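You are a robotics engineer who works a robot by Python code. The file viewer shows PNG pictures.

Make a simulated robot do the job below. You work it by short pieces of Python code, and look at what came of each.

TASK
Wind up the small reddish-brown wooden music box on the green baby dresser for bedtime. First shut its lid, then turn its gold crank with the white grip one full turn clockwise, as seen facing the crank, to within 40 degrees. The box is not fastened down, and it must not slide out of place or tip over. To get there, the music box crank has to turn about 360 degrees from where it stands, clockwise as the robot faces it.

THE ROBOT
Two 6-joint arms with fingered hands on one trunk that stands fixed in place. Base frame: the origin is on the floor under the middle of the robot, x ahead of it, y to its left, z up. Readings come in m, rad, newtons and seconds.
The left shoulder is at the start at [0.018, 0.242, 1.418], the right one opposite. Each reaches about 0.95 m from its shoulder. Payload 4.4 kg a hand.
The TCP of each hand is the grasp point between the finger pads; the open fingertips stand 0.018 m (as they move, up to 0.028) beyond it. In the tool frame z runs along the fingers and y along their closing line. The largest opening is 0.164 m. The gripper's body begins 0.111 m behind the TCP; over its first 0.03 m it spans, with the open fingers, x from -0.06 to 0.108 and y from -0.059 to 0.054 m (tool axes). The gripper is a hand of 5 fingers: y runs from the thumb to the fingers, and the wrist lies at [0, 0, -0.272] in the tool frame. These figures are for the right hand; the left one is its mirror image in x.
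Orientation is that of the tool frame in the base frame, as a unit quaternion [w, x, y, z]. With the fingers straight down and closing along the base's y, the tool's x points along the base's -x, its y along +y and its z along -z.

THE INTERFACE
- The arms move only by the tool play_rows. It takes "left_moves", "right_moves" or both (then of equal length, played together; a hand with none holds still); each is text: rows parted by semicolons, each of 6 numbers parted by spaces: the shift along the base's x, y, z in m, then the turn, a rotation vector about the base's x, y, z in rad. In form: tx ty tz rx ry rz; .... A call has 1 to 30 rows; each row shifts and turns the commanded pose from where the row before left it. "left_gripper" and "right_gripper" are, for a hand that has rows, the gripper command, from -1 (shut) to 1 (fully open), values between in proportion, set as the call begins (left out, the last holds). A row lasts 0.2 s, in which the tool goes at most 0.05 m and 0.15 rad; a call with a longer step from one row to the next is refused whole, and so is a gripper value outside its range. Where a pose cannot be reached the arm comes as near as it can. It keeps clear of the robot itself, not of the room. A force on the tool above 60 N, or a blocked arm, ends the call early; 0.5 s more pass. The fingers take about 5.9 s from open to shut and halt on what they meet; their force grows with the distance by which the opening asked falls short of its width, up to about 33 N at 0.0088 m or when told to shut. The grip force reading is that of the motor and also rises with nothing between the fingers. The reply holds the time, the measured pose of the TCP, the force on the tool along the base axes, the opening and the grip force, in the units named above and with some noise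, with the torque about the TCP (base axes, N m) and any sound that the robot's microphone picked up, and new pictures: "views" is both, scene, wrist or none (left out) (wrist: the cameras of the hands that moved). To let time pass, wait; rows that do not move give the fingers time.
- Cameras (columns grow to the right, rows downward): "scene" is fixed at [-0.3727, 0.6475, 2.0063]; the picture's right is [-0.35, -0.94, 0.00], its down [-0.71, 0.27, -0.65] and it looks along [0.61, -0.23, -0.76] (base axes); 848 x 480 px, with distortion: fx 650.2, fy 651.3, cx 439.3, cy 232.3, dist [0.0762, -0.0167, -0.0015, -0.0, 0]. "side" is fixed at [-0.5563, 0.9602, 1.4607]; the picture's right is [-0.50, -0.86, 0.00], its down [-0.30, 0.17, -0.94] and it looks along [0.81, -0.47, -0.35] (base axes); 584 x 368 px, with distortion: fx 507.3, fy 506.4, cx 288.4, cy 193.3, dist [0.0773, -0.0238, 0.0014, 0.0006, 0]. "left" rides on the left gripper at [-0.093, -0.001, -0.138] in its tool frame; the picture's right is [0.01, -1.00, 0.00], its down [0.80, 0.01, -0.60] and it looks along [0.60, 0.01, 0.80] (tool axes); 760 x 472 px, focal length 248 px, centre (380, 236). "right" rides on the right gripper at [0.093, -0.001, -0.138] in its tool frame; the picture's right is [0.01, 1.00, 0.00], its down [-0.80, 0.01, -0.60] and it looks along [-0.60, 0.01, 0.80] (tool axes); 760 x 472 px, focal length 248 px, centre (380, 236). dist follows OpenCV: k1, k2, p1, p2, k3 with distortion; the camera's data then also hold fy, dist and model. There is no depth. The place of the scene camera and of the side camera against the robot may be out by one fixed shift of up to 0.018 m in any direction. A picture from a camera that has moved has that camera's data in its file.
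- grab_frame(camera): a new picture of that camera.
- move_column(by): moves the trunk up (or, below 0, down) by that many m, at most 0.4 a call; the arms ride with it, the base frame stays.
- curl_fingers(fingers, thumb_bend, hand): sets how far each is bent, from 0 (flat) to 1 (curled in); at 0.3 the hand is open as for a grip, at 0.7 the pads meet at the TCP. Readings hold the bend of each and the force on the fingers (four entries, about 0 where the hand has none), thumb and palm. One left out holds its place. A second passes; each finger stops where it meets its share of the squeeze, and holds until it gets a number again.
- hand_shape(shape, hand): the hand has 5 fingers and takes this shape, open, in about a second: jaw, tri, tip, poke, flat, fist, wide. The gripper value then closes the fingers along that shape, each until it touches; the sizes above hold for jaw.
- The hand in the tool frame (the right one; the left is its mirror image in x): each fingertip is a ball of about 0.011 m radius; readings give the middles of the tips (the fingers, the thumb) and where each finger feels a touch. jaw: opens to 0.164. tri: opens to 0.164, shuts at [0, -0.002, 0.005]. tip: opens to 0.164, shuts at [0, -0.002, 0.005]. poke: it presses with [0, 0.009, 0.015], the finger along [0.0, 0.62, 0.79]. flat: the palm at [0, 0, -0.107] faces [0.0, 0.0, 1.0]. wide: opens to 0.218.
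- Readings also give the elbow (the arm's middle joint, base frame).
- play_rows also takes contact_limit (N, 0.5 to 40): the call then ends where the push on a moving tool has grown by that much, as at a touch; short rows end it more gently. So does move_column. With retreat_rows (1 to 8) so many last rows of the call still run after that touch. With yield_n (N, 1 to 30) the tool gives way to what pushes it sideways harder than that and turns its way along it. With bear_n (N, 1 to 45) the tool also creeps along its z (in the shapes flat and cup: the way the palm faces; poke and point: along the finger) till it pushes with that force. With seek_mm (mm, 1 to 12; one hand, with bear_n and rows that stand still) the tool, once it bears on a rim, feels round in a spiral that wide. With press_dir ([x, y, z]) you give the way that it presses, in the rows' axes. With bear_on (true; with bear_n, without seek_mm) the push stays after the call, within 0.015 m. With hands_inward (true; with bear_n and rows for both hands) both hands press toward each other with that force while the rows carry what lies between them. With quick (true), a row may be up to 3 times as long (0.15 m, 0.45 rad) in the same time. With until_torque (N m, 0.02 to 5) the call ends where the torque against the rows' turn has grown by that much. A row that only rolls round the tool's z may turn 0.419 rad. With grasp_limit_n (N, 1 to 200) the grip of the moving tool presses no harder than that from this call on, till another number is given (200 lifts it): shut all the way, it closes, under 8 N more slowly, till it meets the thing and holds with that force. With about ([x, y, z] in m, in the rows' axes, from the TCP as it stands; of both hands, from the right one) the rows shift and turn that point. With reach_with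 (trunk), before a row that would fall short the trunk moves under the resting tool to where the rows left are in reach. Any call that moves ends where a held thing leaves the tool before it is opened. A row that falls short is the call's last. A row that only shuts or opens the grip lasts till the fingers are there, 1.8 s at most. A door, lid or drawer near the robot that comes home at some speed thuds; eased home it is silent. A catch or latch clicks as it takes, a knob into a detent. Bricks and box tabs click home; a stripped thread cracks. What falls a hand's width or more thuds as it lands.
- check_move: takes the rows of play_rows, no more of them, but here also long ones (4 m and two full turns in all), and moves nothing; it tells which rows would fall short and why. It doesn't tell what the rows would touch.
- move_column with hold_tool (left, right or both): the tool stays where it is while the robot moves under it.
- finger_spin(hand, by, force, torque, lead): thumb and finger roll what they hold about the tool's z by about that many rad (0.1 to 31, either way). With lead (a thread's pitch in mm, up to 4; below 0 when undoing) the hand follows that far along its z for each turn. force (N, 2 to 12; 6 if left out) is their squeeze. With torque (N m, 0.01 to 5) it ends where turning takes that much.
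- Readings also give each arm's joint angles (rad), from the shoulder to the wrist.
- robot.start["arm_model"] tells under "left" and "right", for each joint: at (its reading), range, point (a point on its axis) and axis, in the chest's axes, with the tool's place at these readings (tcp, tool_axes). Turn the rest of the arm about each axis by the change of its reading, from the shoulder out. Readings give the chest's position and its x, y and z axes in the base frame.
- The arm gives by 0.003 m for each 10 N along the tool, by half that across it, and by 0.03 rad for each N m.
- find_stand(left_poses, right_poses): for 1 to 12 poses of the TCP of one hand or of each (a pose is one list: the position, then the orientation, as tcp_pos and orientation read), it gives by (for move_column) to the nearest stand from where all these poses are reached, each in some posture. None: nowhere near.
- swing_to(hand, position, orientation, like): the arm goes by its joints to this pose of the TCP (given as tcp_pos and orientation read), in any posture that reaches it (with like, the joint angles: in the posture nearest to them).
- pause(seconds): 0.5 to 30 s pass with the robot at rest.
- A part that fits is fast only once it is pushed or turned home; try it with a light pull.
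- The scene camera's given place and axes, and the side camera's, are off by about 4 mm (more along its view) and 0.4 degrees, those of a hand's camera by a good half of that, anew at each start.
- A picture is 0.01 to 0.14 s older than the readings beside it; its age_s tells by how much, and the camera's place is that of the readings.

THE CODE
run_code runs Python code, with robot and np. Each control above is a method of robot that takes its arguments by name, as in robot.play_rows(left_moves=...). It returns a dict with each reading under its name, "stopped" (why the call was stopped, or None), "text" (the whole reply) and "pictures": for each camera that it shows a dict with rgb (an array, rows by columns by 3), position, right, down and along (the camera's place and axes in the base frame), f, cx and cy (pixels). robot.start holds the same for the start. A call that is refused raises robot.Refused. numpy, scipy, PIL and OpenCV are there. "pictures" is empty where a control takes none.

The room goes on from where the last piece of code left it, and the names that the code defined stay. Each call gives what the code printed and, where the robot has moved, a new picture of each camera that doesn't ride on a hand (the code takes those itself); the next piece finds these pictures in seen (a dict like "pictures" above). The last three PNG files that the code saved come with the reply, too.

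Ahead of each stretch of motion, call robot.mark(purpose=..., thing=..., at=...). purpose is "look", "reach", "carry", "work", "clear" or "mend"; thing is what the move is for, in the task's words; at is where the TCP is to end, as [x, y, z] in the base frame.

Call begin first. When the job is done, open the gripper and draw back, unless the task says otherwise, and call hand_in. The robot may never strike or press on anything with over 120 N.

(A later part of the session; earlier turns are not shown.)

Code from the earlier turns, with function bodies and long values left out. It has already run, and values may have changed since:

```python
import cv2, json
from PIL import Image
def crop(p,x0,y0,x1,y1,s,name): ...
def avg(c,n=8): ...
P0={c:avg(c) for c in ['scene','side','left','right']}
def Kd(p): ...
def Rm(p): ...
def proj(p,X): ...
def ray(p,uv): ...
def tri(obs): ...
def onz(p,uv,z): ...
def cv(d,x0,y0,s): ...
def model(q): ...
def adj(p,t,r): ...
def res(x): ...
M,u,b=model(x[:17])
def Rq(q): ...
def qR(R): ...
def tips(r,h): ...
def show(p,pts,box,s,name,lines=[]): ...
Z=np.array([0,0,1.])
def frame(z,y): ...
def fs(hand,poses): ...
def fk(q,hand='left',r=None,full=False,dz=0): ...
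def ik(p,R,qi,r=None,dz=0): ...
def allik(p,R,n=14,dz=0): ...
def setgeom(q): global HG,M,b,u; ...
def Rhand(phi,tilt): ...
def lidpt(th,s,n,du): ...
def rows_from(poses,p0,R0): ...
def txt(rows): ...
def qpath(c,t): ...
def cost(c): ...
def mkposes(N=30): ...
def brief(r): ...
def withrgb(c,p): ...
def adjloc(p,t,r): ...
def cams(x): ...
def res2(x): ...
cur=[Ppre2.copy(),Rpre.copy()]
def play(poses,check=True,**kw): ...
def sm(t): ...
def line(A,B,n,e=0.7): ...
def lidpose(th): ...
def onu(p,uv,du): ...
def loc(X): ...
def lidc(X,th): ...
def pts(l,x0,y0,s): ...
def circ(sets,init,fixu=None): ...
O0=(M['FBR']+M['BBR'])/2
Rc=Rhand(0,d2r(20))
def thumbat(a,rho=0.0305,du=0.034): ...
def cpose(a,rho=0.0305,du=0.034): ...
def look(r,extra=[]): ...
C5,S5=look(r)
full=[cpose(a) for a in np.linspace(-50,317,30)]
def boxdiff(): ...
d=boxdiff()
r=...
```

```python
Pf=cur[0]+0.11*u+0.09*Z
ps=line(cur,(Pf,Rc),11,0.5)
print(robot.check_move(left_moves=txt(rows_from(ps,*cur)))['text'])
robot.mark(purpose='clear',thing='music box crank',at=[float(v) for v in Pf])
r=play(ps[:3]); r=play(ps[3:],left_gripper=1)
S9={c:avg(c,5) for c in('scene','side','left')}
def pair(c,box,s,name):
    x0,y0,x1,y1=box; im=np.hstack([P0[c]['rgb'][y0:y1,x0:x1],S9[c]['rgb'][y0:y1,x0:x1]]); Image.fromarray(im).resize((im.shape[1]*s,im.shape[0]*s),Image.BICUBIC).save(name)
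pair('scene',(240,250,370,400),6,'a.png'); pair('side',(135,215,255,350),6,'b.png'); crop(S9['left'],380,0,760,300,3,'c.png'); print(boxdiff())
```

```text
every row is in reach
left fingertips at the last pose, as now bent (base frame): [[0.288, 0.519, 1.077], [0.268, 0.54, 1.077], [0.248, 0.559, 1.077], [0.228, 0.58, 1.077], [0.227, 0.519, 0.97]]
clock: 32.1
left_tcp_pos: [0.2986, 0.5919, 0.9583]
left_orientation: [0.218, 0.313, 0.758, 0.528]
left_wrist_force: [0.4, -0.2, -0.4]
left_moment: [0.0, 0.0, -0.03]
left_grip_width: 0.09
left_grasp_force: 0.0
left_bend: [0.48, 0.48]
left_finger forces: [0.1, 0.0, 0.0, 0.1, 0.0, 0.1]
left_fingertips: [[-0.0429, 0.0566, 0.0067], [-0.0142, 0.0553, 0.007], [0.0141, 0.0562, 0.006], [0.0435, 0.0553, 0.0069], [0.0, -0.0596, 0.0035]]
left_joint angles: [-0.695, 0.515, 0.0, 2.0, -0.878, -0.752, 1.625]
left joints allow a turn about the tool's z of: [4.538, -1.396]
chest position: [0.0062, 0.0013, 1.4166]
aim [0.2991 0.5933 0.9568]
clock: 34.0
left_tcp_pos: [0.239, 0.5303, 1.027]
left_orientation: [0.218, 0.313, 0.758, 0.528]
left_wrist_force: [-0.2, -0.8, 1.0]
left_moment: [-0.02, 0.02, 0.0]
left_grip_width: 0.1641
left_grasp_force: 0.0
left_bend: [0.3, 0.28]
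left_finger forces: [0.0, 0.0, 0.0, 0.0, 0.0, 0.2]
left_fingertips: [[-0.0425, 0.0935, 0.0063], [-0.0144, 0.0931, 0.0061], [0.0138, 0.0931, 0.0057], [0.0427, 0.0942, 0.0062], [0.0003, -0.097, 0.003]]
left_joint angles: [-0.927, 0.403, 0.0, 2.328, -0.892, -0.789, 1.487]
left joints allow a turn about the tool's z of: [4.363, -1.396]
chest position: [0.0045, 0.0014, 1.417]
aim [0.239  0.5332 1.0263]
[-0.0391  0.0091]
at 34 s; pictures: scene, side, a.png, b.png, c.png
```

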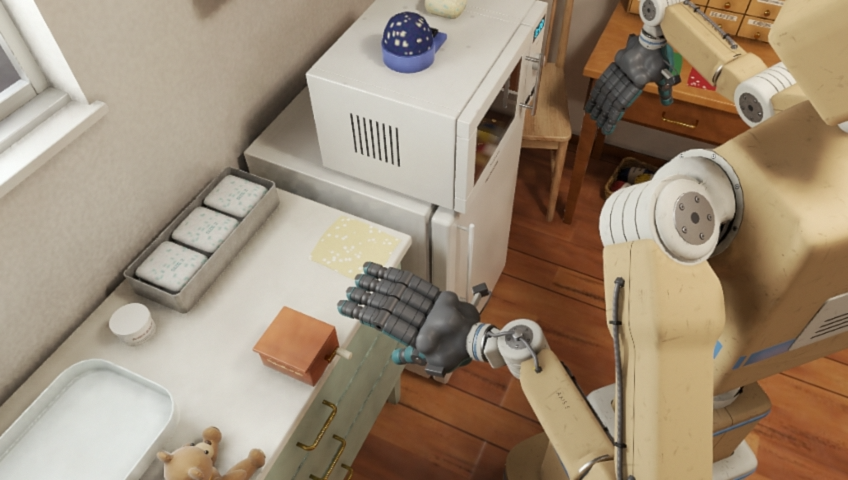

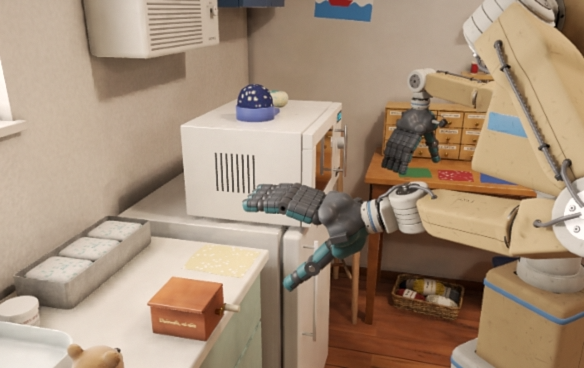

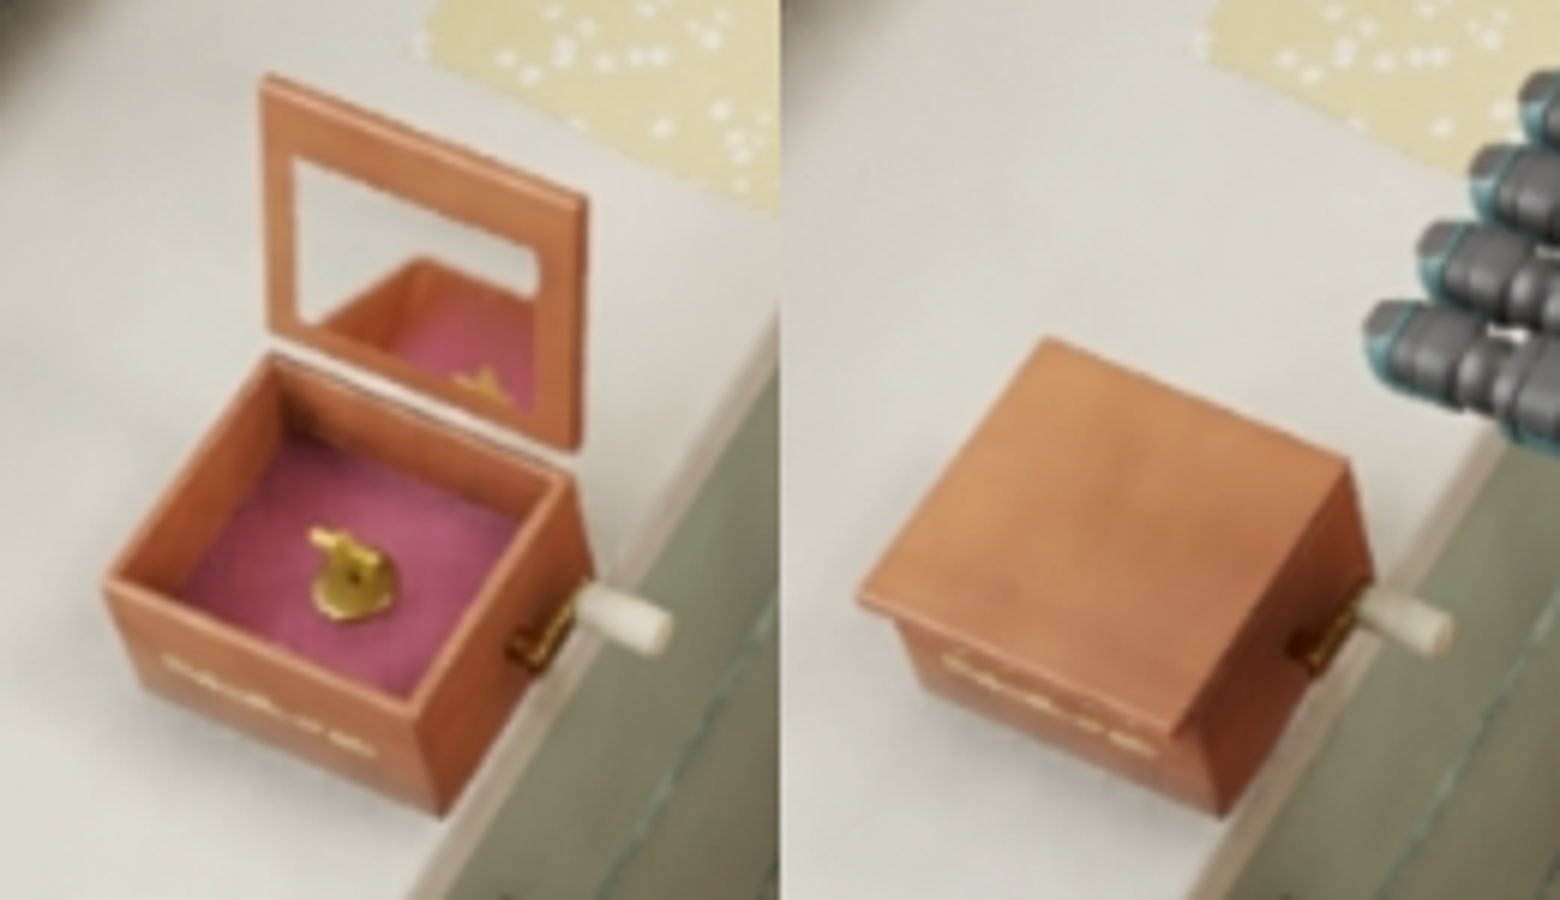

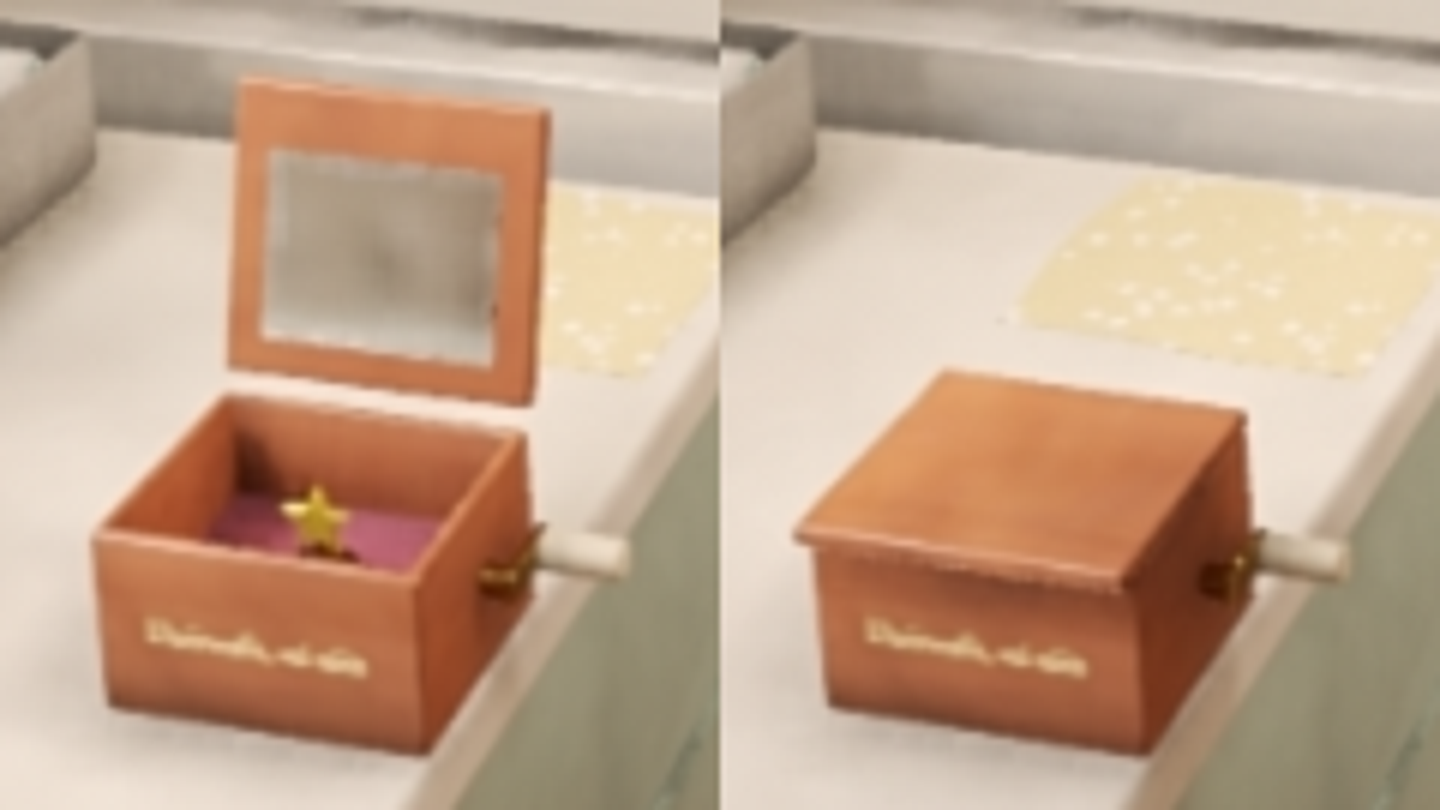

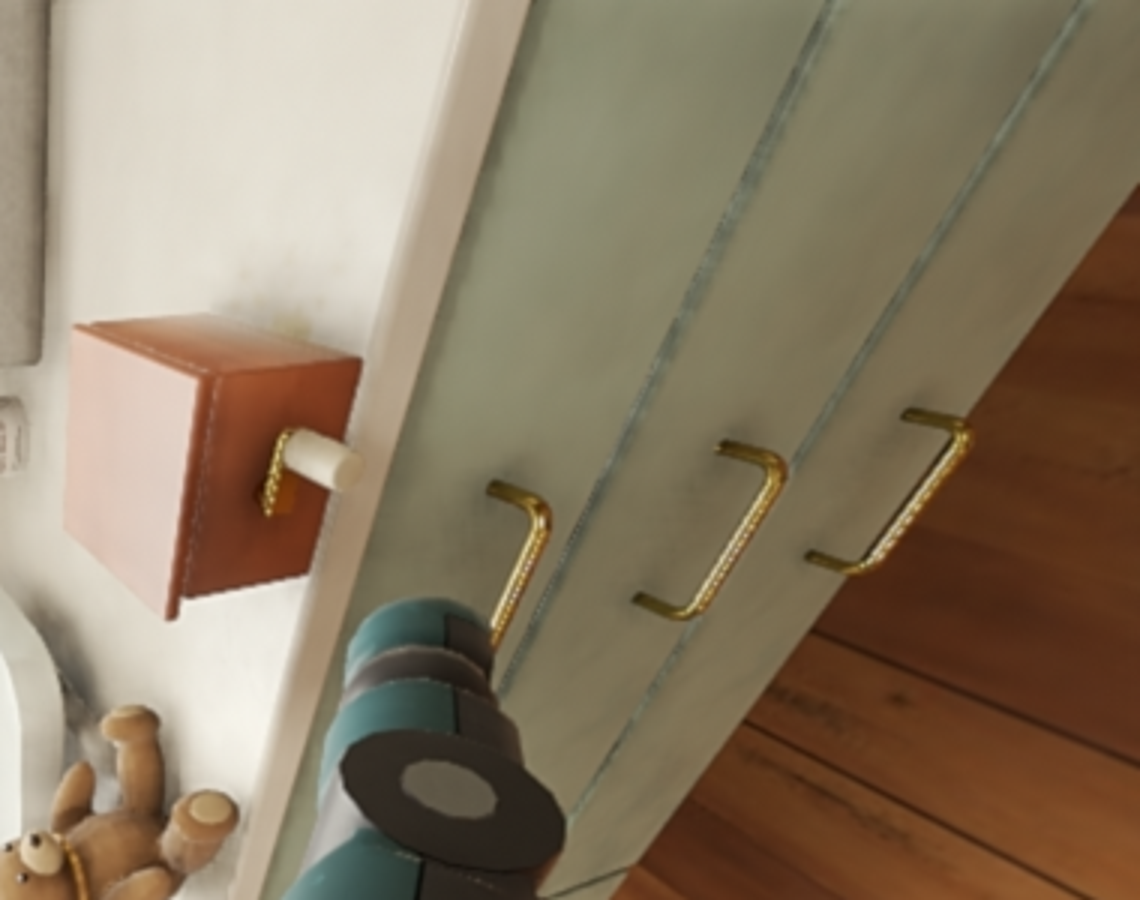

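Request:
hand_in()

```text
Handed in.
```

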